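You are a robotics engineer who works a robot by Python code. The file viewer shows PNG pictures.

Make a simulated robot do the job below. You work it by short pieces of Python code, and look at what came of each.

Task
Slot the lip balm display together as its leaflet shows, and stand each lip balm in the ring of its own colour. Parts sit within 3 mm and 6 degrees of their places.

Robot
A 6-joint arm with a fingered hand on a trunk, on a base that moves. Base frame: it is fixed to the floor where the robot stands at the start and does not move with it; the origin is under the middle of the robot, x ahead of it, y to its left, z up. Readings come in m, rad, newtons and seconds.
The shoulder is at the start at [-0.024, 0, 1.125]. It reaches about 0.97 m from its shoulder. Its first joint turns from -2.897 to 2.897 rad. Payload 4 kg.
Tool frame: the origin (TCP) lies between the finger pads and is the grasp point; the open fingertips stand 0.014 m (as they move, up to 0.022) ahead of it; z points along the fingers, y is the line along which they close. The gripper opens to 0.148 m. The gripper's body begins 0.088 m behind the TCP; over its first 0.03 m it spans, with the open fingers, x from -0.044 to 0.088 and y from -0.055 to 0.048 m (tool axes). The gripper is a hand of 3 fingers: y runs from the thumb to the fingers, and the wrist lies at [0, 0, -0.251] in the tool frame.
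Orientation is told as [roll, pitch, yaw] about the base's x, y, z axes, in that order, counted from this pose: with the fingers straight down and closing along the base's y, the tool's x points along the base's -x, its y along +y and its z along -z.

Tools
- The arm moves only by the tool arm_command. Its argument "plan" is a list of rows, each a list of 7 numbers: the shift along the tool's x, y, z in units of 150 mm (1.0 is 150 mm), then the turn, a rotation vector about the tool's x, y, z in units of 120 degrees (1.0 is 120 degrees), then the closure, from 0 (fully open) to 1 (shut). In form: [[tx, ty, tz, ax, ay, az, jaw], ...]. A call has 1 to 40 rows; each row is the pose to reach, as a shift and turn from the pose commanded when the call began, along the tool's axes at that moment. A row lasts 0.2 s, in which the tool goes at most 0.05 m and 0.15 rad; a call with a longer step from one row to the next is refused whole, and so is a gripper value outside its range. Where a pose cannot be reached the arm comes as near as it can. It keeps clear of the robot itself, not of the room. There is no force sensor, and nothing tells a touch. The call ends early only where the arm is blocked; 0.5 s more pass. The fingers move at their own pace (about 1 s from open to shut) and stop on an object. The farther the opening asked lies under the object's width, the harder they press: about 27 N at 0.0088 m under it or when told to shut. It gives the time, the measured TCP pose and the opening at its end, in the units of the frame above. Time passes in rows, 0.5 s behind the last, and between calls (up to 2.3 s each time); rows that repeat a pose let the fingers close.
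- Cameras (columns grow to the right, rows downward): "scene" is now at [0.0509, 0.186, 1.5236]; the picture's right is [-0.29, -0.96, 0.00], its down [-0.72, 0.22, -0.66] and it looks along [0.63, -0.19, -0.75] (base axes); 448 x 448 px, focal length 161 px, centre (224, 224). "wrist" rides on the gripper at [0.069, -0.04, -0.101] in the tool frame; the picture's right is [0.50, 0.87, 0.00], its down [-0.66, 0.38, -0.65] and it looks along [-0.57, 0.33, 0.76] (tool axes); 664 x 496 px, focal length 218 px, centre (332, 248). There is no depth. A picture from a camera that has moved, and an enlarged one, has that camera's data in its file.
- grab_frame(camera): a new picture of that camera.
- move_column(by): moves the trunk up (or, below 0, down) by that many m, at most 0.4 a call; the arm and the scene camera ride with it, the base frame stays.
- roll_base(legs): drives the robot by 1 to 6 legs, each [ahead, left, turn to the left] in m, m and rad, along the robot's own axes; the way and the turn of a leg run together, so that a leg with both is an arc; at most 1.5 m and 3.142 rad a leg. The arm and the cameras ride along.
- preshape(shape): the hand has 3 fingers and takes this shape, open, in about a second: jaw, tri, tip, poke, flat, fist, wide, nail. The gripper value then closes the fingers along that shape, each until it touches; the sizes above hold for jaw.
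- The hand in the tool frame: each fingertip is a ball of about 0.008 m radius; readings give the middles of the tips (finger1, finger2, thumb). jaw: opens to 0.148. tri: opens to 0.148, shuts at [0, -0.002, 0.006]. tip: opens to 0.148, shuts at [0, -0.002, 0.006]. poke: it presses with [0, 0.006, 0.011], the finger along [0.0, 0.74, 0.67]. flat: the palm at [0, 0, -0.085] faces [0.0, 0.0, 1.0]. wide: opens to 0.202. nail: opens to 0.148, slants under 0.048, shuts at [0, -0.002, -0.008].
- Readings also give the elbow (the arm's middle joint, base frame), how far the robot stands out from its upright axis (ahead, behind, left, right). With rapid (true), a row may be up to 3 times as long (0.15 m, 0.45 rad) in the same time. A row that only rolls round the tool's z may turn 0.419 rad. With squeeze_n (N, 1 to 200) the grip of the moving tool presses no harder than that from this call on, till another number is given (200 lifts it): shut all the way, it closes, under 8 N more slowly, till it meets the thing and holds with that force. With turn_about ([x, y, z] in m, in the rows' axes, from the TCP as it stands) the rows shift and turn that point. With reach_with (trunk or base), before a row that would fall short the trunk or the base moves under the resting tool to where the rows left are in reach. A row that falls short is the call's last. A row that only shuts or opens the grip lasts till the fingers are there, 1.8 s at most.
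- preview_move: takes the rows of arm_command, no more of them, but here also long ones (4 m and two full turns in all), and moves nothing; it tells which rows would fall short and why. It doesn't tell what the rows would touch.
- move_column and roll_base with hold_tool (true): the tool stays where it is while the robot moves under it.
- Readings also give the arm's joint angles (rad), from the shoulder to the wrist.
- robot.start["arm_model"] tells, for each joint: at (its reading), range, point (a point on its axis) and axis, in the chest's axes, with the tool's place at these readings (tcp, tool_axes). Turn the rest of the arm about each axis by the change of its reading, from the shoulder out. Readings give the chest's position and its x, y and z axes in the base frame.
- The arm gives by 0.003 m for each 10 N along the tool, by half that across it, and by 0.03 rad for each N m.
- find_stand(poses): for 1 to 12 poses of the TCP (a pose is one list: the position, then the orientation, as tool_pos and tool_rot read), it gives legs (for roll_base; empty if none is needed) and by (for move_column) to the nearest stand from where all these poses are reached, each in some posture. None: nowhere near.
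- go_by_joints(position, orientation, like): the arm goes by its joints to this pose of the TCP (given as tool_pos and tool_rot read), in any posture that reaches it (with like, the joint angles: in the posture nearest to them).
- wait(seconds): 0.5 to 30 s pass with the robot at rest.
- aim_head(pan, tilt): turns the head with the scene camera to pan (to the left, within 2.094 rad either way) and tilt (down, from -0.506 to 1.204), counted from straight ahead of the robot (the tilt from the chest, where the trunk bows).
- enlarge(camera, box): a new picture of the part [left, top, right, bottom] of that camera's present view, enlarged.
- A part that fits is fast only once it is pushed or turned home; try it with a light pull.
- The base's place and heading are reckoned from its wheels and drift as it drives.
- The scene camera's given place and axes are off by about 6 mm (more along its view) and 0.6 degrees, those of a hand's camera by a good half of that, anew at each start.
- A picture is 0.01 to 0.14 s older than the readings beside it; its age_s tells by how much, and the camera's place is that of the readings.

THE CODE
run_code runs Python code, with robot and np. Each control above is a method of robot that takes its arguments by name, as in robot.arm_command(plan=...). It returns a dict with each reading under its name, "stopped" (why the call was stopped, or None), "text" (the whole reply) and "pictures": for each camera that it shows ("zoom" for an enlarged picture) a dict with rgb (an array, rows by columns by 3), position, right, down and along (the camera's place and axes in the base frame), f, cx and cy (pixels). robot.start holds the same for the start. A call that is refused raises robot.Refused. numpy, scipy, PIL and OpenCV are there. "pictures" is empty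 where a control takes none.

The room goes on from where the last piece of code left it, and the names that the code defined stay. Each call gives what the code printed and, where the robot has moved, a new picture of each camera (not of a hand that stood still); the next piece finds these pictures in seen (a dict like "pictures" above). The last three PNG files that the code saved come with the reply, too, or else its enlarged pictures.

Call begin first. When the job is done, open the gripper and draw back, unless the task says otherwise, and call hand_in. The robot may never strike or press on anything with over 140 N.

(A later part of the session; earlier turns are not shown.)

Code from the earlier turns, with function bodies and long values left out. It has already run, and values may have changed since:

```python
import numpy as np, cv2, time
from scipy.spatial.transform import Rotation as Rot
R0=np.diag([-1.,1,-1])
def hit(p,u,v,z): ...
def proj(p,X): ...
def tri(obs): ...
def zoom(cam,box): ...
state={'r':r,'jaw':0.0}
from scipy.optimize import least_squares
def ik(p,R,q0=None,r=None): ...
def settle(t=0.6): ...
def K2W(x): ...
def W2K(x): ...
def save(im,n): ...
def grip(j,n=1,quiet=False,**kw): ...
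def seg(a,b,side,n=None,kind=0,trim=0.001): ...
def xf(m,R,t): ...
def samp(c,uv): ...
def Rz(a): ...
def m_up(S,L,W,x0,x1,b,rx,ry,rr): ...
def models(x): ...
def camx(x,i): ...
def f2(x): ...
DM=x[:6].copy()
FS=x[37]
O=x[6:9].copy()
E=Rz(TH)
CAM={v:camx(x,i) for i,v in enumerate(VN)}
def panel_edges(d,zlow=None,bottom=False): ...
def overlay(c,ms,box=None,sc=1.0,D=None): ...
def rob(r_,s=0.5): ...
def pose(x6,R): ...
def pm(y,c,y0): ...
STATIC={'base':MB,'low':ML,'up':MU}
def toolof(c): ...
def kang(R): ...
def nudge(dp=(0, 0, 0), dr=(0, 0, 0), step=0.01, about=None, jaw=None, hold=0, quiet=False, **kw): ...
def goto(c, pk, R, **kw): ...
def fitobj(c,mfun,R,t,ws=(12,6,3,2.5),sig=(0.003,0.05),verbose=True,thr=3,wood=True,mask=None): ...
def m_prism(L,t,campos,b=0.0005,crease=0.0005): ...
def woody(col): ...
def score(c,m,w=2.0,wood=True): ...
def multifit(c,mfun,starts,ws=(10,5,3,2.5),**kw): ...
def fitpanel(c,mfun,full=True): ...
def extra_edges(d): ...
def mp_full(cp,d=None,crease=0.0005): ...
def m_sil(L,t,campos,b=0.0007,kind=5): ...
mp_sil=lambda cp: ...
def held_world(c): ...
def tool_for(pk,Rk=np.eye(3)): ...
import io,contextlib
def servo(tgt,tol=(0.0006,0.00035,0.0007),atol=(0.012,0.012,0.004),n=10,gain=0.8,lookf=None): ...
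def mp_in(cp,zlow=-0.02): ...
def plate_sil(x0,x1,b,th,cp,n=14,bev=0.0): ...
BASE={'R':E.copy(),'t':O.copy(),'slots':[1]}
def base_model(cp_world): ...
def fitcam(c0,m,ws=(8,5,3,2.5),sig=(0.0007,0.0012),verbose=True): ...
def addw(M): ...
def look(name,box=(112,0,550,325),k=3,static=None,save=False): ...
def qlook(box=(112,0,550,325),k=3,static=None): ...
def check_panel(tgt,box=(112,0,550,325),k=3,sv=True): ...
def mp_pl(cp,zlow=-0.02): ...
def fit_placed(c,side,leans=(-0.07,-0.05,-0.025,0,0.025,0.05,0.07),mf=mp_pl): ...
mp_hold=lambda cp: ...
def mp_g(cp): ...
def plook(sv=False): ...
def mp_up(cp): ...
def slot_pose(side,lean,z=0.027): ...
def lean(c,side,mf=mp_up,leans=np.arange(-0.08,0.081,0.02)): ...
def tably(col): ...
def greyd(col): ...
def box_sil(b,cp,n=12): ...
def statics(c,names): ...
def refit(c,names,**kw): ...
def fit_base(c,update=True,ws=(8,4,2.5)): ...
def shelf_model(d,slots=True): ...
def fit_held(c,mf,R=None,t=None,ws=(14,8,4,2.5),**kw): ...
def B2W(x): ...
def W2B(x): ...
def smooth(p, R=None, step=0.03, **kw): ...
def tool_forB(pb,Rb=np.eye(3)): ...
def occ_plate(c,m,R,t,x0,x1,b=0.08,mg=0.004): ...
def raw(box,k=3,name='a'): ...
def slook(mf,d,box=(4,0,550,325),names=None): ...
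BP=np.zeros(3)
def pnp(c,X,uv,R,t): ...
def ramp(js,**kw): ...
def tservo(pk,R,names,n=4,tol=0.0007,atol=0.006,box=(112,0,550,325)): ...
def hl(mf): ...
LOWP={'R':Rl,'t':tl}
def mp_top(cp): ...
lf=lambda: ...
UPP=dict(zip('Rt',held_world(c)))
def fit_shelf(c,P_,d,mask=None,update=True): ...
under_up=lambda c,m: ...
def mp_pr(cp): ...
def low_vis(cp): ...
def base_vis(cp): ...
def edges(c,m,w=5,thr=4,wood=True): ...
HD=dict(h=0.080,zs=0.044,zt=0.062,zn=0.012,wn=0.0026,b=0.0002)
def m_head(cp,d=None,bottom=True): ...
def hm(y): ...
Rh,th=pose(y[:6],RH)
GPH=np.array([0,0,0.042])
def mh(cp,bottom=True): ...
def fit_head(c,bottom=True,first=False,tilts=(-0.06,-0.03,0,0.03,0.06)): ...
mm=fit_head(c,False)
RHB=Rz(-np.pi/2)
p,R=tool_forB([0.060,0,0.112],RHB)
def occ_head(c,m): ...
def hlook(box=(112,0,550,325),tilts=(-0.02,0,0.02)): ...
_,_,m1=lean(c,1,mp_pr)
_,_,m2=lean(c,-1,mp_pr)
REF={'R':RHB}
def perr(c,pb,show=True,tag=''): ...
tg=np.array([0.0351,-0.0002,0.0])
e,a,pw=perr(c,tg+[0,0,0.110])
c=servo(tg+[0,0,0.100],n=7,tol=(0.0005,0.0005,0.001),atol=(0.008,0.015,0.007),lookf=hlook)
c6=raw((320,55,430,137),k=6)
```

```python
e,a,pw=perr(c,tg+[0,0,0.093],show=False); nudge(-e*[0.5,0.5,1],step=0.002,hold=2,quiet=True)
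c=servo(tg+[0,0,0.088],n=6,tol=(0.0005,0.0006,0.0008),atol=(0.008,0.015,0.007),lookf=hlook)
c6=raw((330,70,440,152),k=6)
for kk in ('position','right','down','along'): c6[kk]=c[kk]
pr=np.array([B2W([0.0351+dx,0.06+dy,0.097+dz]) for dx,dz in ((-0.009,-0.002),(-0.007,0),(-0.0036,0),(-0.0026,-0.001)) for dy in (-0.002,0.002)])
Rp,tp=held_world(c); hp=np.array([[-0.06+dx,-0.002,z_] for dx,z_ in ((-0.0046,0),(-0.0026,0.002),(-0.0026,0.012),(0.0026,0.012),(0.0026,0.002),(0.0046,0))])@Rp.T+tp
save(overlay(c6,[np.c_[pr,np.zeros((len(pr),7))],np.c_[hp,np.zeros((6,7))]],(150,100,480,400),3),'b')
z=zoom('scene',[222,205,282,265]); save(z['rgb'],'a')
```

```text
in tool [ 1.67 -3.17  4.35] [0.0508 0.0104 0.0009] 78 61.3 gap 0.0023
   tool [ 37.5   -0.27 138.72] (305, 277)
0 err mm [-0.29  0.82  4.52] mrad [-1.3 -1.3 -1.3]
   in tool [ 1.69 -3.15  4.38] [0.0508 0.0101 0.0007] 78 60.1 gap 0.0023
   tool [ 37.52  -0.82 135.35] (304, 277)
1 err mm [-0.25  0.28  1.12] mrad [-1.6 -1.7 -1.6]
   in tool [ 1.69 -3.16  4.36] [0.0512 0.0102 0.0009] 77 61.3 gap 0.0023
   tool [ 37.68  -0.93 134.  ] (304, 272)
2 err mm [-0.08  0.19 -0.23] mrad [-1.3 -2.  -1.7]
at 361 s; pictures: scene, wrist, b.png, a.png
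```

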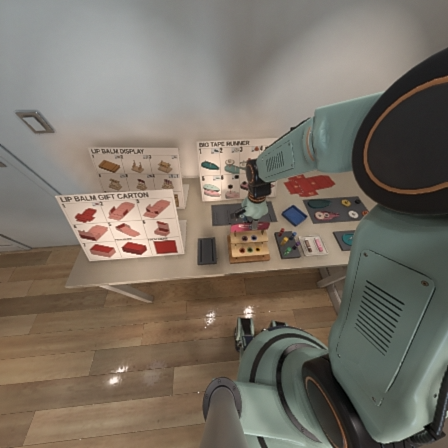

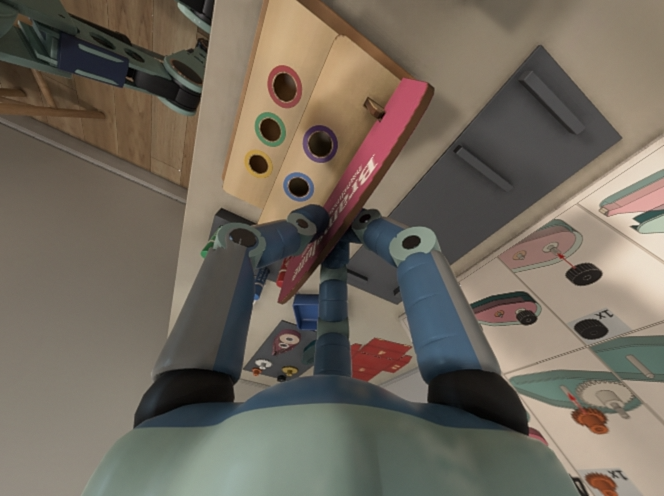

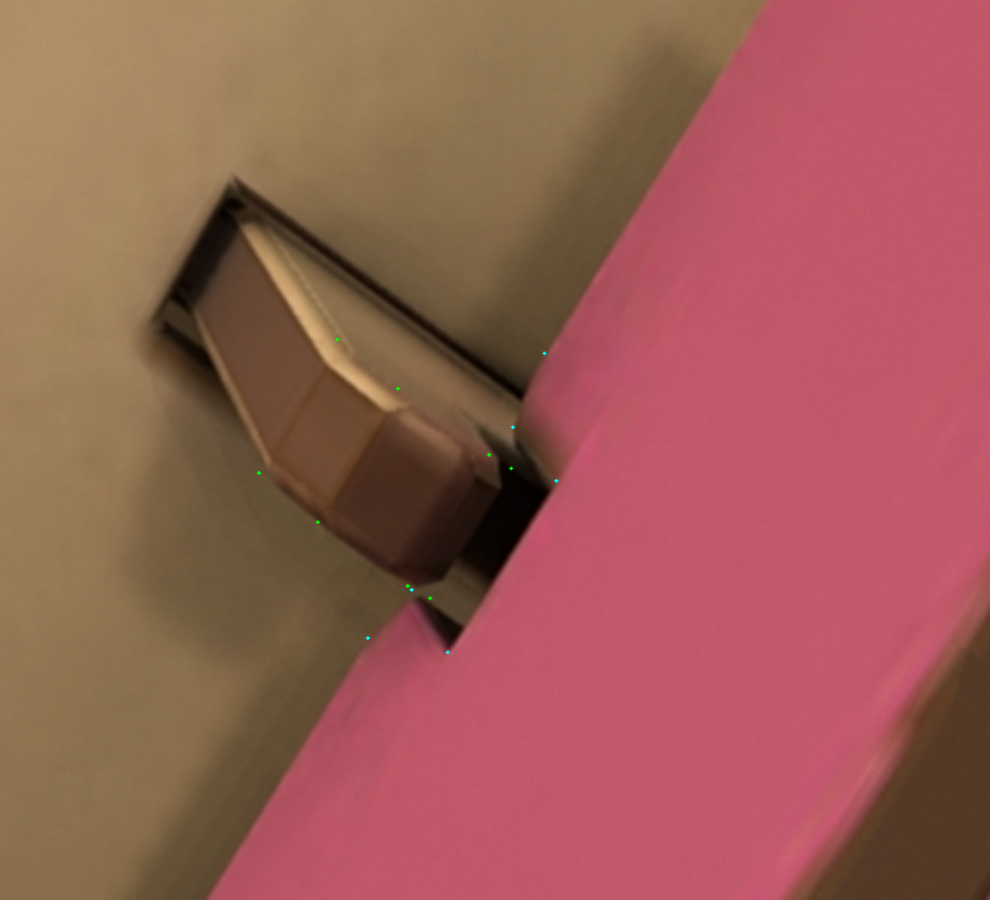

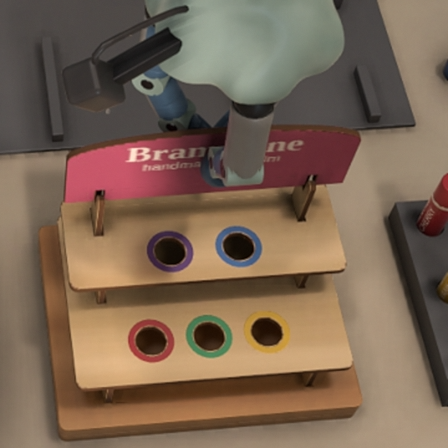

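```python
h0=state['held'][1].copy()
for z in (0.0835,0.079,0.0745,0.072):
    e,a,pw=perr(c,tg+[0,0,z],show=False)
    nudge(-e*[0.5,0.5,1],step=0.0012,hold=2,quiet=True); c=hlook(); e,a,pw=perr(c,tg+[0,0,z])
    if abs(state['held'][1][2]-h0[2])>0.0007 or e[2]>0.0018: print('resist'); break
z=zoom('scene',[222,205,282,265]); save(z['rgb'],'b')
save(overlay(c,[c['mm'],c['pm']],(300,0,1100,975),1),'a')
```

```text
in tool [ 1.7  -3.18  4.31] [0.0516 0.0101 0.0007] 77 58.8 gap 0.0023
   tool [ 37.7   -1.52 130.8 ] (300, 266)
 err mm [-0.07 -0.41  1.14] mrad [-1.6 -2.2 -1.9]
   in tool [ 1.72 -3.2   4.26] [0.0518 0.0102 0.0004] 76 58.0 gap 0.0023
   tool [ 37.84  -1.13 124.43] (296, 256)
 err mm [ 0.07 -0.06 -0.7 ] mrad [-2.7 -2.6 -1.8]
   in tool [ 1.73 -3.2   4.29] [0.0521 0.0113 0.0001] 72 59.5 gap 0.0023
   tool [ 37.93  -1.23 120.89] (290, 255)
 err mm [ 0.17 -0.07  0.24] mrad [-0.9 -2.9 -2.3]
   in tool [ 1.74 -3.2   4.3 ] [0.0527 0.0101 0.0002] 68 55.4 gap 0.0022
   tool [ 37.89  -1.22 118.56] (288, 247)
 err mm [ 0.16 -0.08  0.41] mrad [-1.9 -3.8 -2.2]
at 366 s; pictures: scene, wrist, b.png, a.png
```

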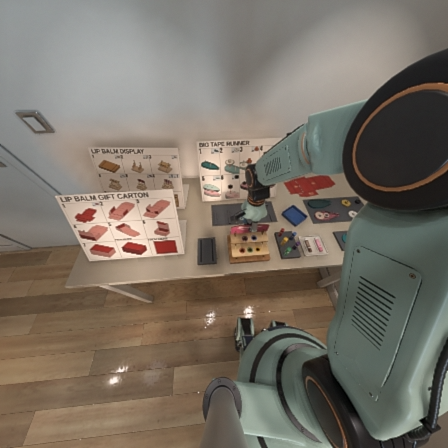

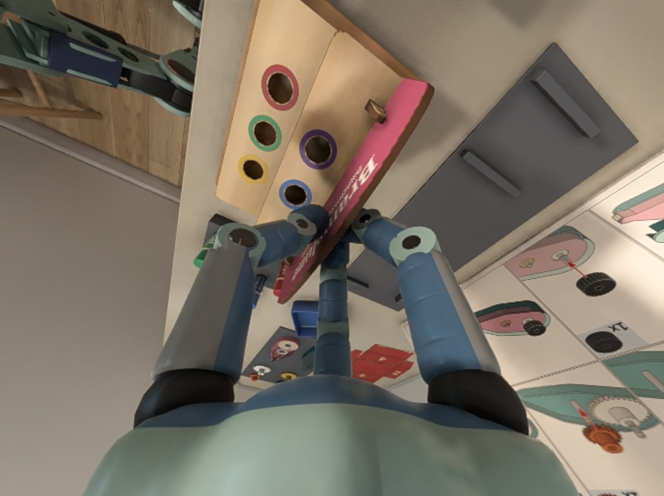

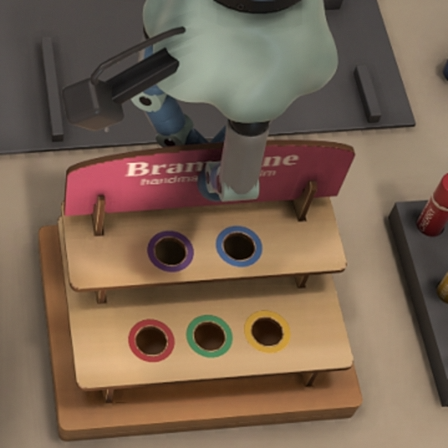

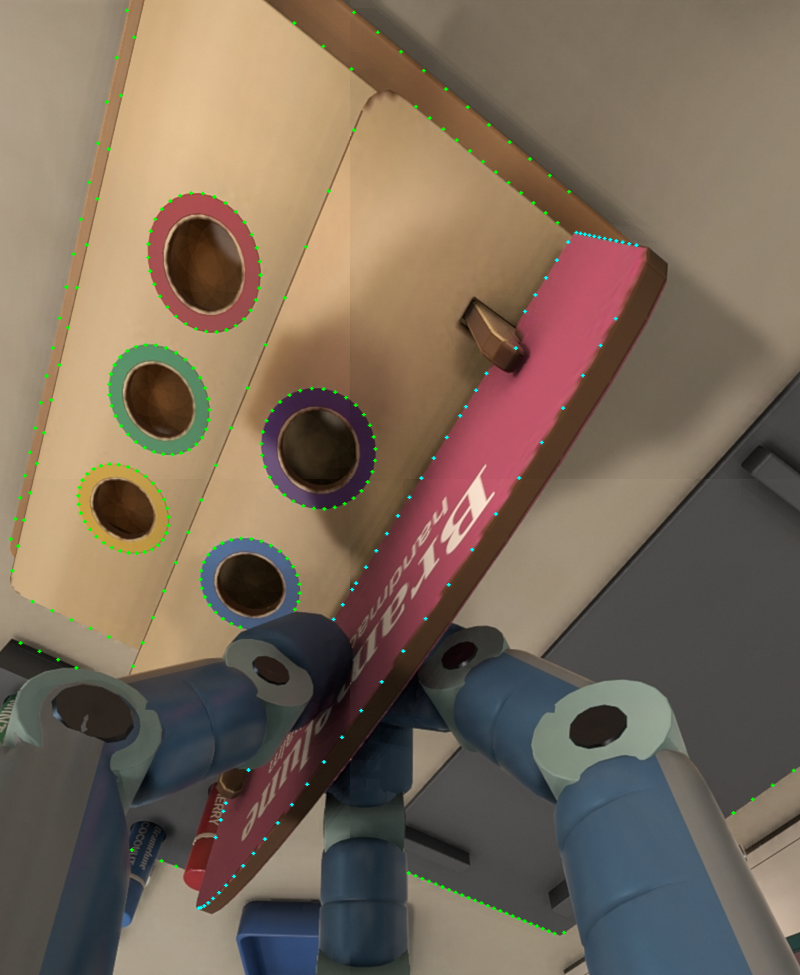

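```python
nudge([0,0,-0.002],step=0.001,hold=2); c=hlook(); perr(c,tg+[0,0,0.071])
nudge([0,0,-0.001],step=0.001,hold=2); c=hlook(); perr(c,tg+[0,0,0.071])
nudge([0,0,0.001],step=0.001,hold=1)
grip(1.0,n=3,squeeze_n=2)
grip(0.86,n=4)
c=hlook(tilts=(-0.08,-0.04,0,0.04,0.08)); perr(c,tg+[0,0,0.071])
save(overlay(c,[c['mm'],c['pm']],(300,0,1100,975),1),'a')
```

```text
-> kit [ 37.5  -1.6 117.3] [-0.048  0.031 -1.569] gap 0.0023 stopped None
   in tool [ 1.73 -3.25  3.94] [ 0.0525  0.0124 -0.0008] 70 58.2 gap 0.0023
   tool [ 37.94  -1.31 116.79] (286, 245)
 err mm [ 0.19 -0.06 -0.  ] mrad [ 0.9 -3.9 -3.5]
-> kit [ 37.6  -1.6 117.1] [-0.048  0.031 -1.569] gap 0.0026 stopped None
   in tool [ 1.74 -3.24  3.8 ] [ 0.0515  0.012  -0.0008] 69 57.7 gap 0.0026
   tool [ 37.97  -1.3  116.56] (287, 246)
 err mm [ 0.2  -0.05 -0.09] mrad [ 0.6 -3.1 -3.4]
-> kit [ 37.6  -1.6 117.2] [-0.048  0.031 -1.569] gap 0.0026 stopped None
jaw 1.0 gap 0.0038 tips [[0.0059, 0.0053, 0.0055], [-0.007, 0.0056, 0.0046], [-0.0001, -0.0104, 0.0059]] None
jaw 0.86 gap 0.0207 tips [[0.0162, 0.0094, 0.006], [-0.0152, 0.0091, 0.0058], [0.0008, -0.0184, 0.0061]] None
   in tool [ 1.85 -3.27  2.75] [ 0.0485  0.0126 -0.001 ] 83 66.6 gap 0.0207
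   tool [ 38.    -1.45 115.59] (267, 228)
 err mm [ 0.11 -0.04 -0.01] mrad [ 1.5  0.4 -4.3]
at 371 s; pictures: scene, wrist, a.png
```

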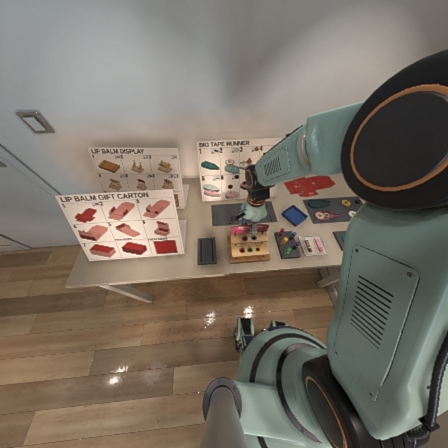

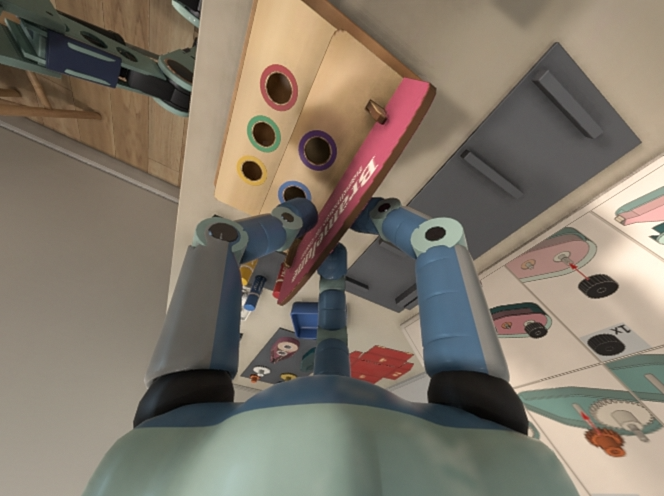

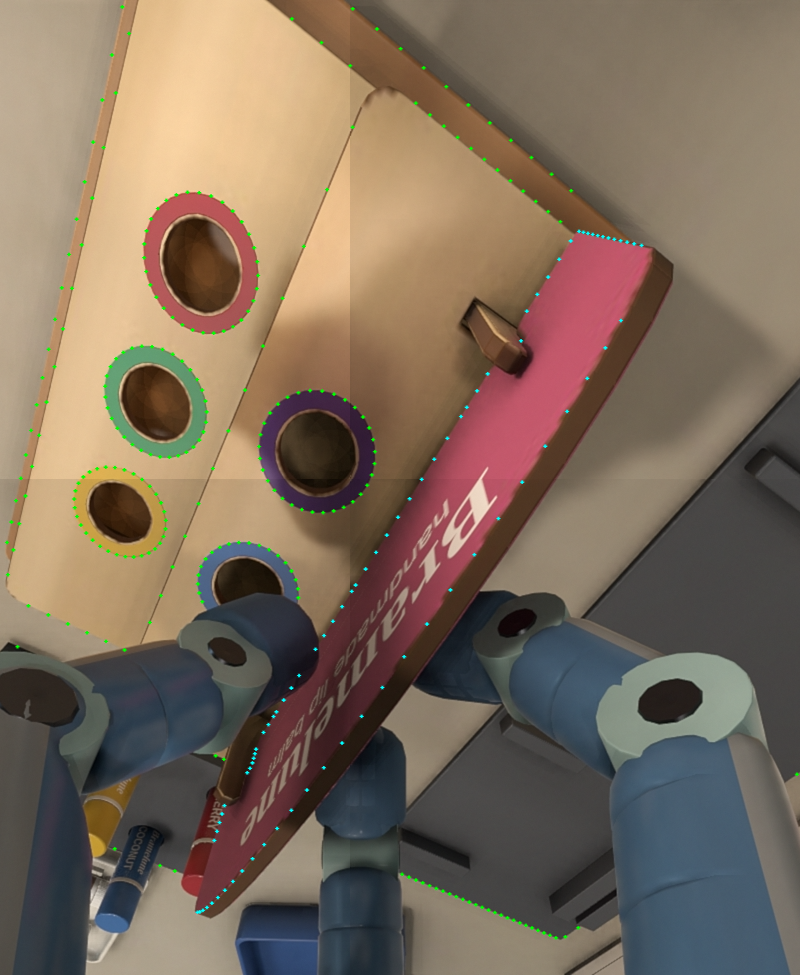

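```python
HDP=dict(zip('Rt',held_world(c))); state.pop('held')
grip(0.62,n=2); nudge([0,0,0.03],step=0.006); nudge([0,0,0.06],step=0.02)
def m_cyl(cp,rho,z0,z1,top=True,kind=3,n=8,bev=0.0008):
    # cylinder along z through the origin; side outlines and the far half of the top rim
    d=np.hypot(cp[0],cp[1]); ph=np.arctan2(cp[1],cp[0]); out=[]
    if d>rho*1.05:
        al=np.arccos(rho/d)
        for s_ in (-1,1):
            nn=np.array([np.cos(ph+s_*al),np.sin(ph+s_*al),0]); out.append(seg(nn*rho+[0,0,z0],nn*rho+[0,0,z1],-nn,n,kind,0.002))
    else: al=0
    if top:
        a=ph+np.linspace(al+0.15,2*np.pi-al-0.15,12); N=np.c_[np.cos(a),np.sin(a),0*a]
        out.append(np.c_[N*(rho-bev*0.3)+[0,0,z1-bev*0.5],np.c_[-N[:,1],N[:,0],0*a],-N,np.full(len(a),kind)])
    return np.vstack(out)
tops={'green':[('v2',377,347),('v6',769,817),('w1',372,331),('v7',1348,695)],'purple':[('v2',272,440),('v6',834,879),('w1',259,427)],
 'yellow':[('v6',870,819),('v1',358,28),('v4',850,5)],'red':[('v6',971,819),('v1',362,223),('v4',875,252)],'blue':[('v6',926,880),('v4',661,133),('v2',371,582),('w1',362,577)]}
BAL={}
for k_,ob in tops.items():
    X,e=tri([(CAM[v],u,w) for v,u,w in ob]); BAL[k_]=W2K(X); print(k_,(BAL[k_]*1000).round(1),e)
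BV=['v1','v2','v3','v4','v6','v7','w1','w2','h1']; bn=list(BAL)
y=np.r_[np.array([BAL[k_][:2] for k_ in bn]).ravel(),0.008,np.mean([BAL[k_][2] for k_ in bn])]
def bm(y,c):
    out=[]
    for i in range(5):
        t=K2W([y[2*i],y[2*i+1],0]); out.append(xf(m_cyl(c['position']-t,y[10],0.004,y[11]),np.eye(3),t))
    return np.vstack(out)
for w in (6,3,2):
    D=[edges(CAM[v],bm(y,CAM[v]),w) for v in BV]
    def g(y): return np.concatenate([rob(((proj(CAM[v],bm(y,CAM[v])[ok,:3])-pt[ok])*n[ok]).sum(1)) for v,(pt,n,ok) in zip(BV,D)])
    sol=least_squares(g,y,x_scale=0.001); y=sol.x
print(len(sol.fun),np.median(np.abs(sol.fun)),(y*1000).round(2))
for i,k_ in enumerate(bn): BAL[k_]=np.r_[y[2*i:2*i+2],y[11]]
RHO=y[10]
save(overlay(CAM['w1'],[bm(y,CAM['w1'])],(0,200,700,700),1.5),'a')
# length of a like balm lying in the tray
print(np.linalg.norm(hit(CAM['w1'],148,311,O[2]-0.008)-hit(CAM['w1'],280,507,O[2]-0.008)))
```

```text
jaw 0.62 gap 0.0566 tips [[0.031, 0.0178, 0.0062], [-0.0308, 0.0183, 0.0068], [0.0003, -0.0365, 0.0066]] None
-> kit [ 38.6  -1.7 146.8] [-0.048  0.031 -1.569] gap 0.0566 stopped None
-> kit [ 37.5  -2.4 207.3] [-0.048  0.031 -1.569] gap 0.0566 stopped None
green [ -48.1 -162.    50.1] [0.0004, 0.0003, 0.0004, 0.0004]
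purple [ -24.  -210.2   49.6] [0.0004, 0.0001, 0.0003]
yellow [   1.7 -160.7   51.6] [0.0016, 0.0009, 0.0023]
red [  47.7 -160.5   52.1] [0.0004, 0.0004, 0.0004]
blue [  23.9 -210.2   49.4] [0.0006, 0.0003, 0.0004, 0.0003]
644 0.3435521340825649 [ -47.91 -161.03  -23.91 -209.09    0.14 -160.98   48.07 -161.05   24.09
 -208.95    7.97   51.87]
0.06667432649904692
at 375 s; pictures: scene, wrist, a.png
```

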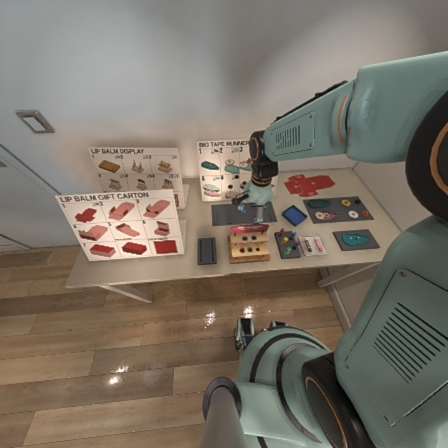

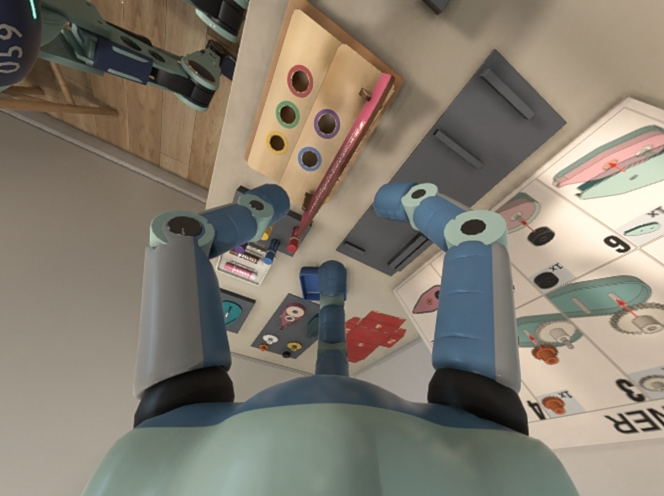

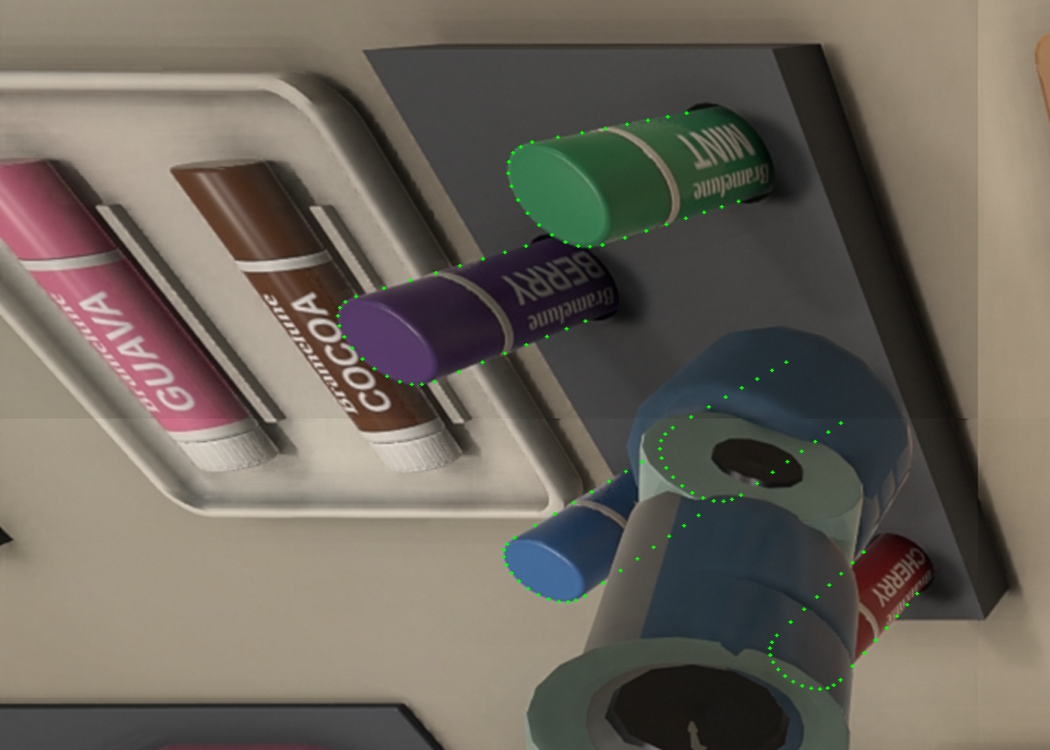

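```python
def finger_pts(r):
    rs=[0.006,0.018,0.037,0.048,0.072]
    dj=np.interp(r,rs,[0.019,0.027,0.044,0.055,0.072]); kn=np.interp(r,rs,[0.0415,0.0515,0.066,0.069,0.072]); kz=np.interp(r,rs,[-0.038,-0.042,-0.047,-0.047,-0.047])
    ch=[(r,0.006,0.009),(dj,-0.012,0.0105),(kn,kz,0.012),(0.04,-0.1,0.013)]; out=[]
    for az in np.radians([30,150,-90]):
        for a,b in zip(ch[:-1],ch[1:]):
            for s in np.linspace(0,1,7):
                q=np.array(a)*(1-s)+np.array(b)*s; out.append([q[0]*np.cos(az),q[0]*np.sin(az),q[1]-0.006,q[2]])
    return np.array(out)
def dbox(X,lo,hi): d=np.maximum(np.maximum(np.array(lo)-X,X-np.array(hi)),0); return np.linalg.norm(d,axis=1)
def dcyl(X,cxy,z1): return np.hypot(np.maximum(np.hypot(X[:,0]-cxy[0],X[:,1]-cxy[1])-0.008,0),np.maximum(X[:,2]-z1,0))
def tiltR(yaw,th): return Rz(yaw)@Rot.from_euler('x',th).as_matrix()@R0   # leans the wrist toward the thumb
def clear(ctr,Rk,r,cyls,disp=True):
    F=finger_pts(r); X=F[:,:3]@Rk.T+ctr; o={}
    if disp:
        o['hd']=(dbox(X,[0.033,-0.08,0.071],[0.037,0.08,0.134])-F[:,3]).min(); o['up']=(dbox(X,[-0.0082,-0.08,0.057],[0.0514,0.08,0.061])-F[:,3]).min()
        o['low']=(dbox(X,[-0.0556,-0.08,0.027],[0.058,0.08,0.031])-F[:,3]).min()
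        o['prong']=min((dbox(X,[0.026,s*0.06-0.002,0],[0.044,s*0.06+0.002,0.097])-F[:,3]).min() for s in (-1,1))
    for i,cy in enumerate(cyls): o['c%d'%i]=(dcyl(X,cy[:2],cy[2])-F[:,3]).min()
    return {k:round(float(v)*1000,1) for k,v in o.items()}
print(tiltR(-np.pi/2,0.44)[:,2])
for th in (0.3,0.44,0.52):
  for dep in (0.008,0.011):
    print('th',th,'depth',dep)
    for r in (0.016,0.020):
        print('  upper',r,clear([0.0116,0.02,0.099-dep],tiltR(-np.pi/2,th),r,[(0.0116,-0.02,0.099)]))
        print('  lower',r,clear([-0.0297,0.0,0.068-dep],tiltR(-np.pi/2,th),r,[(-0.0297,-0.034,0.068),(0.0116,-0.02,0.099)]))
rr_=dict(state['r'])
for dx,cp_,pit in ((0,[-0.0538,0,1.1297],0.1326),(-0.07,[-0.0538,0,1.1297],0.1326),(0,[-0.0651,0,1.0706],0.1736),(-0.05,[-0.076,0,1.01],0.215),(0,[-0.076,0,1.01],0.215)):
    rr_['chest position']=list(np.array(cp_)+[dx,0,0]); rr_['chest axes']=Rot.from_euler('y',pit).as_matrix().T.tolist()
    print(dx,cp_[2],[ik(K2W(p),E@tiltR(yw,0.44),[-0.2,0.4,0,1.8,0,0.6,0],rr_)[0].round(2).tolist() for p,yw in (([-0.032,0,0.064],-np.pi/2),([0.024,-0.211,0.048],0),([-0.05,-0.161,0.048],-np.pi/2))])
```

```text
[ 0.4259  0.     -0.9048]
th 0.3 depth 0.008
  upper 0.016 {'hd': 1.0, 'up': 16.3, 'low': 46.3, 'prong': 11.8, 'c0': 5.4}
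  lower 0.016 {'hd': 40.9, 'up': 4.9, 'low': 15.3, 'prong': 38.7, 'c0': 0.5, 'c1': 15.6}
  upper 0.02 {'hd': -0.2, 'up': 15.1, 'low': 45.1, 'prong': 9.0, 'c0': 3.8}
  lower 0.02 {'hd': 39.7, 'up': 3.1, 'low': 14.1, 'prong': 37.4, 'c0': -1.0, 'c1': 14.6}
th 0.3 depth 0.011
  upper 0.016 {'hd': 0.4, 'up': 13.3, 'low': 43.3, 'prong': 10.4, 'c0': 4.0}
  lower 0.016 {'hd': 40.9, 'up': 4.8, 'low': 12.3, 'prong': 37.8, 'c0': -0.9, 'c1': 15.6}
  upper 0.02 {'hd': -0.6, 'up': 12.1, 'low': 42.1, 'prong': 7.7, 'c0': 2.4}
  lower 0.02 {'hd': 39.7, 'up': 2.9, 'low': 11.1, 'prong': 36.4, 'c0': -2.2, 'c1': 14.6}
th 0.44 depth 0.008
  upper 0.016 {'hd': 5.2, 'up': 14.2, 'low': 44.2, 'prong': 12.9, 'c0': 5.2}
  lower 0.016 {'hd': 46.9, 'up': 5.5, 'low': 13.2, 'prong': 45.5, 'c0': 0.3, 'c1': 17.6}
  upper 0.02 {'hd': 3.4, 'up': 12.5, 'low': 42.5, 'prong': 10.0, 'c0': 3.6}
  lower 0.02 {'hd': 45.1, 'up': 3.9, 'low': 11.5, 'prong': 44.0, 'c0': -1.1, 'c1': 15.4}
th 0.44 depth 0.011
  upper 0.016 {'hd': 5.2, 'up': 11.2, 'low': 41.2, 'prong': 11.8, 'c0': 3.7}
  lower 0.016 {'hd': 47.2, 'up': 5.3, 'low': 10.2, 'prong': 45.0, 'c0': -1.3, 'c1': 17.6}
  upper 0.02 {'hd': 3.4, 'up': 9.5, 'low': 39.5, 'prong': 8.9, 'c0': 2.1}
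  lower 0.02 {'hd': 45.4, 'up': 3.5, 'low': 8.5, 'prong': 43.4, 'c0': -2.6, 'c1': 15.4}
th 0.52 depth 0.008
  upper 0.016 {'hd': 5.5, 'up': 13.0, 'low': 43.0, 'prong': 13.6, 'c0': 5.2}
  lower 0.016 {'hd': 47.2, 'up': 5.9, 'low': 12.0, 'prong': 49.1, 'c0': 0.2, 'c1': 17.9}
  upper 0.02 {'hd': 3.7, 'up': 11.1, 'low': 41.1, 'prong': 10.6, 'c0': 3.5}
  lower 0.02 {'hd': 45.4, 'up': 4.4, 'low': 10.1, 'prong': 47.4, 'c0': -1.2, 'c1': 15.7}
th 0.52 depth 0.011
  upper 0.016 {'hd': 5.5, 'up': 10.0, 'low': 40.0, 'prong': 12.5, 'c0': 3.7}
  lower 0.016 {'hd': 47.7, 'up': 5.6, 'low': 9.0, 'prong': 48.6, 'c0': -1.4, 'c1': 17.9}
  upper 0.02 {'hd': 3.7, 'up': 8.1, 'low': 38.1, 'prong': 9.7, 'c0': 1.9}
  lower 0.02 {'hd': 45.8, 'up': 3.9, 'low': 7.1, 'prong': 47.1, 'c0': -2.9, 'c1': 15.7}
0 1.1297 [[-0.34, 0.4, 0.0, 2.34, 0.59, -0.19, -0.47], [0.29, 0.78, 0.0, 1.52, 0.51, 1.0, -2.39], [0.13, 0.43, 0.0, 2.35, -0.64, -0.24, 0.36]]
-0.07 1.1297 [[-0.28, 0.48, 0.0, 2.12, -1.91, 0.08, 1.99], [0.26, 0.93, 0.0, 1.17, 0.47, 1.16, -2.26], [0.11, 0.51, 0.0, 2.12, 1.95, 0.15, -2.21]]
0 1.0706 [[-0.34, 0.21, 0.0, 2.3, -1.29, 0.12, 1.4], [0.29, 0.66, 0.0, 1.47, 0.49, 1.12, -2.33], [0.13, 0.24, 0.0, 2.32, 1.61, 0.15, -1.88]]
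-0.05 1.01 [[-0.3, 0.14, 0.0, 2.07, -0.36, 0.31, 0.42], [0.27, 0.69, 0.0, 1.12, 0.46, 1.36, -2.18], [0.11, 0.16, 0.0, 2.09, 0.53, 0.29, -0.77]]
0 1.01 [[-0.35, 0.05, 0.0, 2.22, -0.52, 0.27, 0.62], [0.3, 0.55, 0.0, 1.38, 0.48, 1.25, -2.26], [0.13, 0.06, 0.0, 2.25, 0.69, 0.25, -0.94]]
at 375 s; pictures: none, as the robot has not moved
```

```python
c=robot.grab_frame(camera='scene')['pictures']['scene']
from PIL import Image
Image.fromarray(c['rgb']).resize((896,896),Image.LANCZOS).save('s.png')
```

```text
at 375 s; pictures: s.png
```

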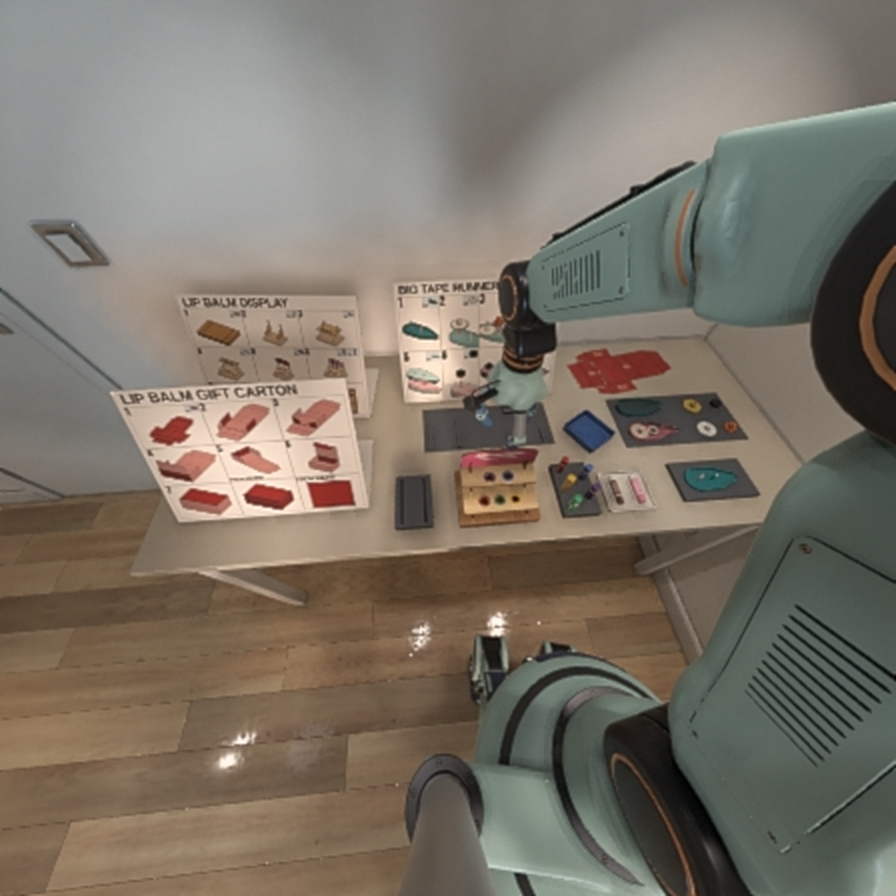

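```python
z=zoom('scene',[222,200,332,275]); save(z['rgb'],'z')
```

```text
at 375 s; pictures: z.png
```

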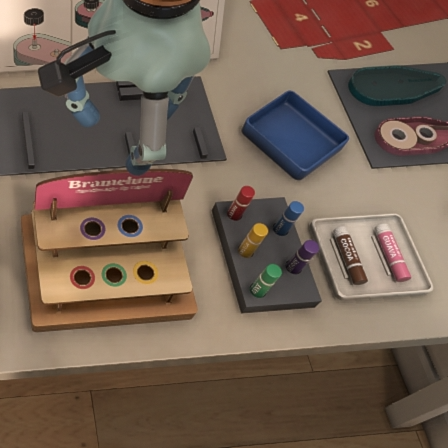

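```python
r=state['r']
print(r['text'])
print({k:(v if k not in('text','pictures') else None) for k,v in r.items()}.keys())
print(BAL, DM, FS)
print(UPP,LOWP,HDP)
print(STATIC.keys())
save(z['rgb'][:50,:50],'zz')
```

```text
time_s: 374.9
tool_pos: [0.4823, 0.1464, 1.0259]
tool_rot: [-0.05, -0.011, -1.387]
finger_gap: 0.0566
shape: jaw
fingertips: [[0.031, 0.0178, 0.0062], [-0.0308, 0.0183, 0.0068], [0.0003, -0.0365, 0.0066]]
joint angles: [-0.346, 0.258, 0.0, 1.848, -0.059, 0.96, 0.195]
elbow: [0.2179, 0.0436, 1.4563]
joints allow a turn about the tool's z of: [2.793, -3.142]
trunk travel left (down, up): [-0.275, 0.042]
robot x, y, heading: [0.073, 0.0007, 0.002]
stands out: [0.478, 0.278, 0.335, 0.26]
chest position: [0.0178, 0.0013, 1.1302]
chest axes: [[0.9912, -0.0002, -0.1324], [0.0002, 1.0, 0.0], [0.1324, 0.0, 0.9912]]
head pan, tilt: [0.101, 0.998]
dict_keys(['stopped', 'text', 'time_s', 'tool_pos', 'tool_rot', 'finger_gap', 'shape', 'fingertips', 'joint angles', 'elbow', "joints allow a turn about the tool's z of", 'trunk travel left (down, up)', 'robot x, y, heading', 'stands out', 'chest position', 'chest axes', 'head pan, tilt', 'pictures'])
{'green': array([-0.0479, -0.161 ,  0.0519]), 'purple': array([-0.0239, -0.2091,  0.0519]), 'yellow': array([ 0.0001, -0.161 ,  0.0519]), 'red': array([ 0.0481, -0.161 ,  0.0519]), 'blue': array([ 0.0241, -0.209 ,  0.0519])} [ 0.0006  0.0006 -0.0017 -0.0033 -0.0048  0.0024] 0.9989245940833938
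{'R': array([[ 0.9835, -0.181 ,  0.0032],
       [ 0.181 ,  0.9835, -0.0005],
       [-0.003 ,  0.001 ,  1.    ]]), 't': array([0.4782, 0.1484, 0.8793])} {'R': array([[ 0.9828, -0.1849, -0.0009],
       [ 0.1849,  0.9828,  0.    ],
       [ 0.0009, -0.0002,  1.    ]]), 't': array([0.4662, 0.1466, 0.8492])} {'R': array([[ 0.1806,  0.9836,  0.0007],
       [-0.9836,  0.1806, -0.0014],
       [-0.0015, -0.0004,  1.    ]]), 't': array([0.4789, 0.1487, 0.8896])}
dict_keys(['base', 'ph', 'bh', 'pl', 'low', 'up'])
at 375 s; pictures: zz.png
```

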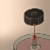

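```python
import copy
r=state['r']
RING={'blue':(UPP,(-0.0228,-0.020),0.031),'purple':(UPP,(-0.0228,0.020),0.031),'yellow':(LOWP,(-0.0521,-0.0341),0.0),'green':(LOWP,(-0.0521,0),0.0),'red':(LOWP,(-0.0521,0.0341),0.0)}
def ringW(n):
    P_,xy,z=RING[n]; return P_['t']+P_['R']@np.array([xy[0],xy[1],0])
for n in RING: print(n,(W2K(ringW(n))*1000).round(1))
poses={'pickblue':(K2W([0.024,-0.209,0.05]),E@tiltR(-np.pi/2+0.7,0.44)),'pickgreen':(K2W([-0.048,-0.161,0.05]),E@tiltR(-np.pi/2,0.44)),'pickhi':(K2W([-0.024,-0.209,0.15]),E@tiltR(-np.pi/2,0.44)),
 'up':(K2W([0.01,0.02,0.096]),E@tiltR(-np.pi/2,0.44)),'uphi':(K2W([0.01,0.02,0.16]),E@tiltR(-np.pi/2,0.44)),'low':(K2W([-0.032,0.034,0.065]),E@tiltR(-np.pi/2,0.44)),'lowhi':(K2W([-0.032,0.034,0.16]),E@tiltR(-np.pi/2,0.44))}
for dx,dz in [(0,0),(-0.073,0),(-0.15,0),(-0.2,0),(-0.073,-0.1),(-0.15,-0.1),(-0.073,-0.18),(0,-0.2)]:
    r2=dict(r); r2['chest position']=list(np.array(r['chest position'])+[dx,0,dz])
    print(dx,dz)
    for k,(p,R) in poses.items():
        q,e=ik(p,R,None,r2); print('   ',k,q.round(2),e)
save(z['rgb'][:50,:50],'zz')
```

```text
blue [ 11.  -19.7  60.8]
purple [11.  20.3 60.8]
yellow [-30.3 -33.6  30.6]
green [-30.4   0.5  30.6]
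red [-30.5  34.6  30.6]
0 0
    pickblue [ 0.35  0.52  0.    2.13  1.16  0.5  -2.3 ] 0.0
    pickgreen [ 0.16  0.37  0.    2.56 -0.46 -0.37  0.13] 0.0
    pickhi [ 0.29  0.1   0.    2.42  1.2   0.25 -1.61] 0.0
    up [-0.45  0.28  0.    2.4  -2.1   0.19  2.32] 0.0
    uphi [-0.46  0.11  0.    2.38 -1.    0.2   1.22] 0.0
    low [-0.53  0.35  0.    2.51 -2.45  0.33  2.76] 0.0
    lowhi [-0.55  0.04  0.    2.48 -1.21  0.23  1.51] 0.0
-0.073 0
    pickblue [ 0.3   0.62  0.    1.88  0.96  0.55 -2.02] 0.0
    pickgreen [ 0.13  0.43  0.    2.34 -0.68 -0.24  0.39] 0.0
    pickhi [ 0.24  0.23  0.    2.2   0.87  0.27 -1.22] 0.0
    up [-0.37  0.38  0.    2.19 -1.45  0.12  1.6 ] 0.0
    uphi [-0.38  0.23  0.    2.16 -0.6   0.23  0.74] 0.0
    low [-0.43  0.41  0.    2.31 -2.29  0.2   2.5 ] 0.0
    lowhi [-0.44  0.16  0.    2.29 -0.85  0.21  1.05] 0.0
-0.15 0
    pickblue [ 0.26  0.74  0.    1.58  0.77  0.64 -1.76] 0.0
    pickgreen [ 0.11  0.52  0.    2.09  1.78  0.14 -2.04] 0.0
    pickhi [ 0.2   0.37  0.    1.94  0.58  0.34 -0.89] 0.0
    up [-0.31  0.49  0.    1.94 -0.56  0.17  0.65] 0.0
    uphi [-0.32  0.37  0.    1.91 -0.32  0.31  0.4 ] 0.0
    low [-0.35  0.5   0.    2.08 -1.56  0.11  1.69] 0.0
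    lowhi [-0.36  0.29  0.    2.05 -0.48  0.26  0.6 ] 0.0
-0.2 0
    pickblue [ 0.24  0.84  0.    1.36  0.67  0.72 -1.61] 0.0
    pickgreen [ 0.1   0.6   0.    1.91  1.05  0.15 -1.29] 0.0
    pickhi [ 0.18  0.47  0.    1.76  0.45  0.4  -0.73] 0.0
    up [-0.28  0.58  0.    1.76 -0.31  0.25  0.37] 0.0
    uphi [-0.29  0.47  0.    1.73 -0.21  0.38  0.27] 0.0
    low [-0.32  0.57  0.    1.91 -0.78  0.13  0.88] 0.0
    lowhi [-0.33  0.39  0.    1.89 -0.32  0.32  0.41] 0.0
-0.073 -0.1
    pickblue [ 0.31  0.42  0.    1.87  0.74  0.7  -1.75] 0.0
    pickgreen [ 0.14  0.16  0.    2.32  0.95  0.18 -1.22] 0.0
    pickhi [ 0.25  0.04  0.    2.1   0.44  0.5  -0.76] 0.0
    up [-0.38  0.16  0.    2.14 -0.43  0.32  0.57] 0.0
    uphi [-0.39  0.05  0.    2.06 -0.29  0.49  0.42] 0.0
    low [-0.44  0.15  0.    2.28 -0.8   0.22  1.  ] 0.0
    lowhi [-0.46 -0.04  0.    2.18 -0.37  0.48  0.56] 0.0
-0.15 -0.1
    pickblue [ 0.26  0.57  0.    1.57  0.63  0.79 -1.58] 0.0
    pickgreen [ 0.11  0.3   0.    2.07  0.58  0.25 -0.82] 0.0
    pickhi [ 0.2   0.21  0.    1.85  0.35  0.56 -0.64] 0.0
    up [-0.32  0.31  0.    1.89 -0.25  0.39  0.34] 0.0
    uphi [-0.33  0.22  0.    1.81 -0.19  0.55  0.27] 0.0
    low [-0.36  0.29  0.    2.05 -0.46  0.27  0.58] 0.0
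    lowhi [-0.38  0.13  0.    1.95 -0.25  0.52  0.38] 0.0
-0.073 -0.18
    pickblue [ 0.31  0.29  0.    1.8   0.61  0.85 -1.58] 0.0
    pickgreen [ 0.14 -0.02  0.    2.25  0.41  0.39 -0.67] 0.0
    pickhi [ 0.25 -0.06  0.    1.97  0.32  0.72 -0.63] 0.0
    up [-0.4   0.03  0.    2.04 -0.27  0.54  0.4 ] 0.0
    uphi [-0.4  -0.04  0.    1.92 -0.21  0.72  0.34] 0.0
    low [-0.46 -0.01  0.    2.2  -0.4   0.44  0.59] 0.0
    lowhi [-0.47 -0.13  0.    2.04 -0.27  0.71  0.44] 0.0
0 -0.2
    pickblue [ 0.37  0.11  0.    2.02  0.64  0.85 -1.66] 0.0
    pickgreen [ 0.18 -0.23  0.    2.42  0.42  0.44 -0.7 ] 0.0
    pickhi [ 0.32 -0.26  0.    2.13  0.35  0.78 -0.69] 0.0
    up [-0.49 -0.16  0.    2.2  -0.34  0.58  0.54] 0.0
    uphi [-0.5  -0.23  0.    2.07 -0.28  0.77  0.46] 0.0
    low [-0.58 -0.2   0.    2.35 -0.48  0.51  0.76] 0.0
    lowhi [-0.6  -0.32  0.    2.16 -0.34  0.8   0.59] 0.0
at 375 s; pictures: zz.png
```

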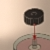

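```python
smooth(K2W([0.02,-0.02,0.25]),E@tiltR(-np.pi/2,0.0))
r=robot.roll_base(legs=[[-0.073,0,0]]); state['r']=r; print(r['stopped'],r['robot x, y, heading'],(W2K(r['tool_pos'])*1000).round(1))
r=robot.move_column(by=-0.1,hold_tool=True); state['r']=r; print(r['text'])
```

```text
-> kit [ 19.4 -18.3 249.9] [-0.004 -0.002 -1.571] gap 0.0566 stopped None
None [-0.0021, -0.0001, -0.002] [-51.2  -4.8 250.5]
time_s: 379.6
tool_pos: [0.3959, 0.1275, 1.0702]
tool_rot: [-0.001, -0.004, -1.389]
finger_gap: 0.0566
shape: jaw
fingertips: [[0.031, 0.0178, 0.0062], [-0.0308, 0.0183, 0.0068], [0.0003, -0.0365, 0.0066]]
joint angles: [-0.335, 0.019, 0.0, 1.669, -0.068, 1.278, 0.166]
elbow: [0.0748, 0.0152, 1.3811]
trunk travel left (down, up): [-0.175, 0.142]
robot x, y, heading: [-0.0023, -0.0001, -0.002]
stands out: [0.451, 0.313, 0.335, 0.26]
chest position: [-0.0684, -0.0005, 1.0303]
chest axes: [[0.9823, 0.0007, -0.1875], [-0.0007, 1.0, 0.0], [0.1875, 0.0001, 0.9823]]
head pan, tilt: [0.101, 0.998]
at 380 s; pictures: scene, wrist
```

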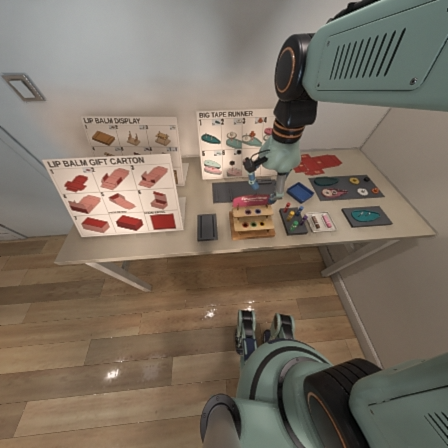

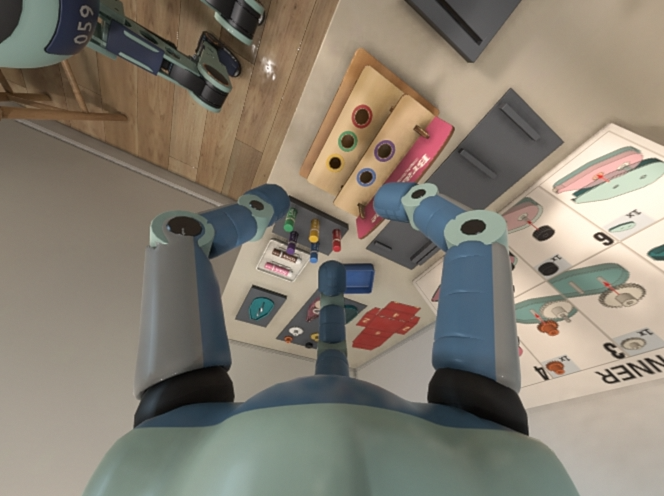

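```python
r=robot.move_column(by=-0.09,hold_tool=True); state['r']=r; print(r['stopped'],r['chest position'],r['chest axes'],r['joint angles'],r['stands out'])
for k,(p,R) in poses.items():
    q,e=ik(p,R); print('   ',k,q.round(2),e)
smooth(K2W([-0.03,0.0,0.17]),E@tiltR(-np.pi/2,0.44))
print(state['r']['joint angles'])
r=robot.aim_head(pan=0.1,tilt=0.85); 
settle(0.5)
c=look('a',box=(112,0,550,325),static=['base','low','up'])
save(overlay(c,[c['mm']]),'a')
```

```text
None [-0.0602, -0.0003, 0.9384] [[0.9749, 0.0007, -0.2226], [-0.0007, 1.0, 0.0], [0.2226, 0.0002, 0.9749]] [-0.375, -0.054, 0.0, 1.449, -0.086, 1.538, 0.187] [0.45, 0.317, 0.335, 0.26]
    pickblue [ 0.32  0.2   0.    1.76  0.63  0.9  -1.57] 0.0
    pickgreen [ 0.14 -0.12  0.    2.21  0.39  0.44 -0.64] 0.0
    pickhi [ 0.27 -0.15  0.    1.92  0.35  0.77 -0.63] 0.0
    up [-0.42 -0.06  0.    2.   -0.33  0.59  0.45] 0.0
    uphi [-0.44 -0.12  0.    1.88 -0.28  0.77  0.39] 0.0
    low [-0.48 -0.1   0.    2.16 -0.47  0.5   0.64] 0.0
    lowhi [-0.52 -0.21  0.    1.99 -0.34  0.77  0.5 ] 0.0
-> kit [-27.9   0.6 170.7] [ 0.344 -0.345 -1.542] gap 0.0566 stopped None
[-0.41, -0.237, 0.0, 1.977, -0.251, 0.777, 0.342]
camfit n 262 inl 234 med 0.21 d [ 0.37 -1.23 -0.17 -0.14 -0.16  0.97]
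tool(kit mm) [-28.6    0.67 169.22] ang [ 0.3428 -0.3445 -1.5423]  reading [-28.1   0.5 170.6] [ 0.343 -0.344 -1.543]
at 385 s; pictures: scene, wrist, a.png
```

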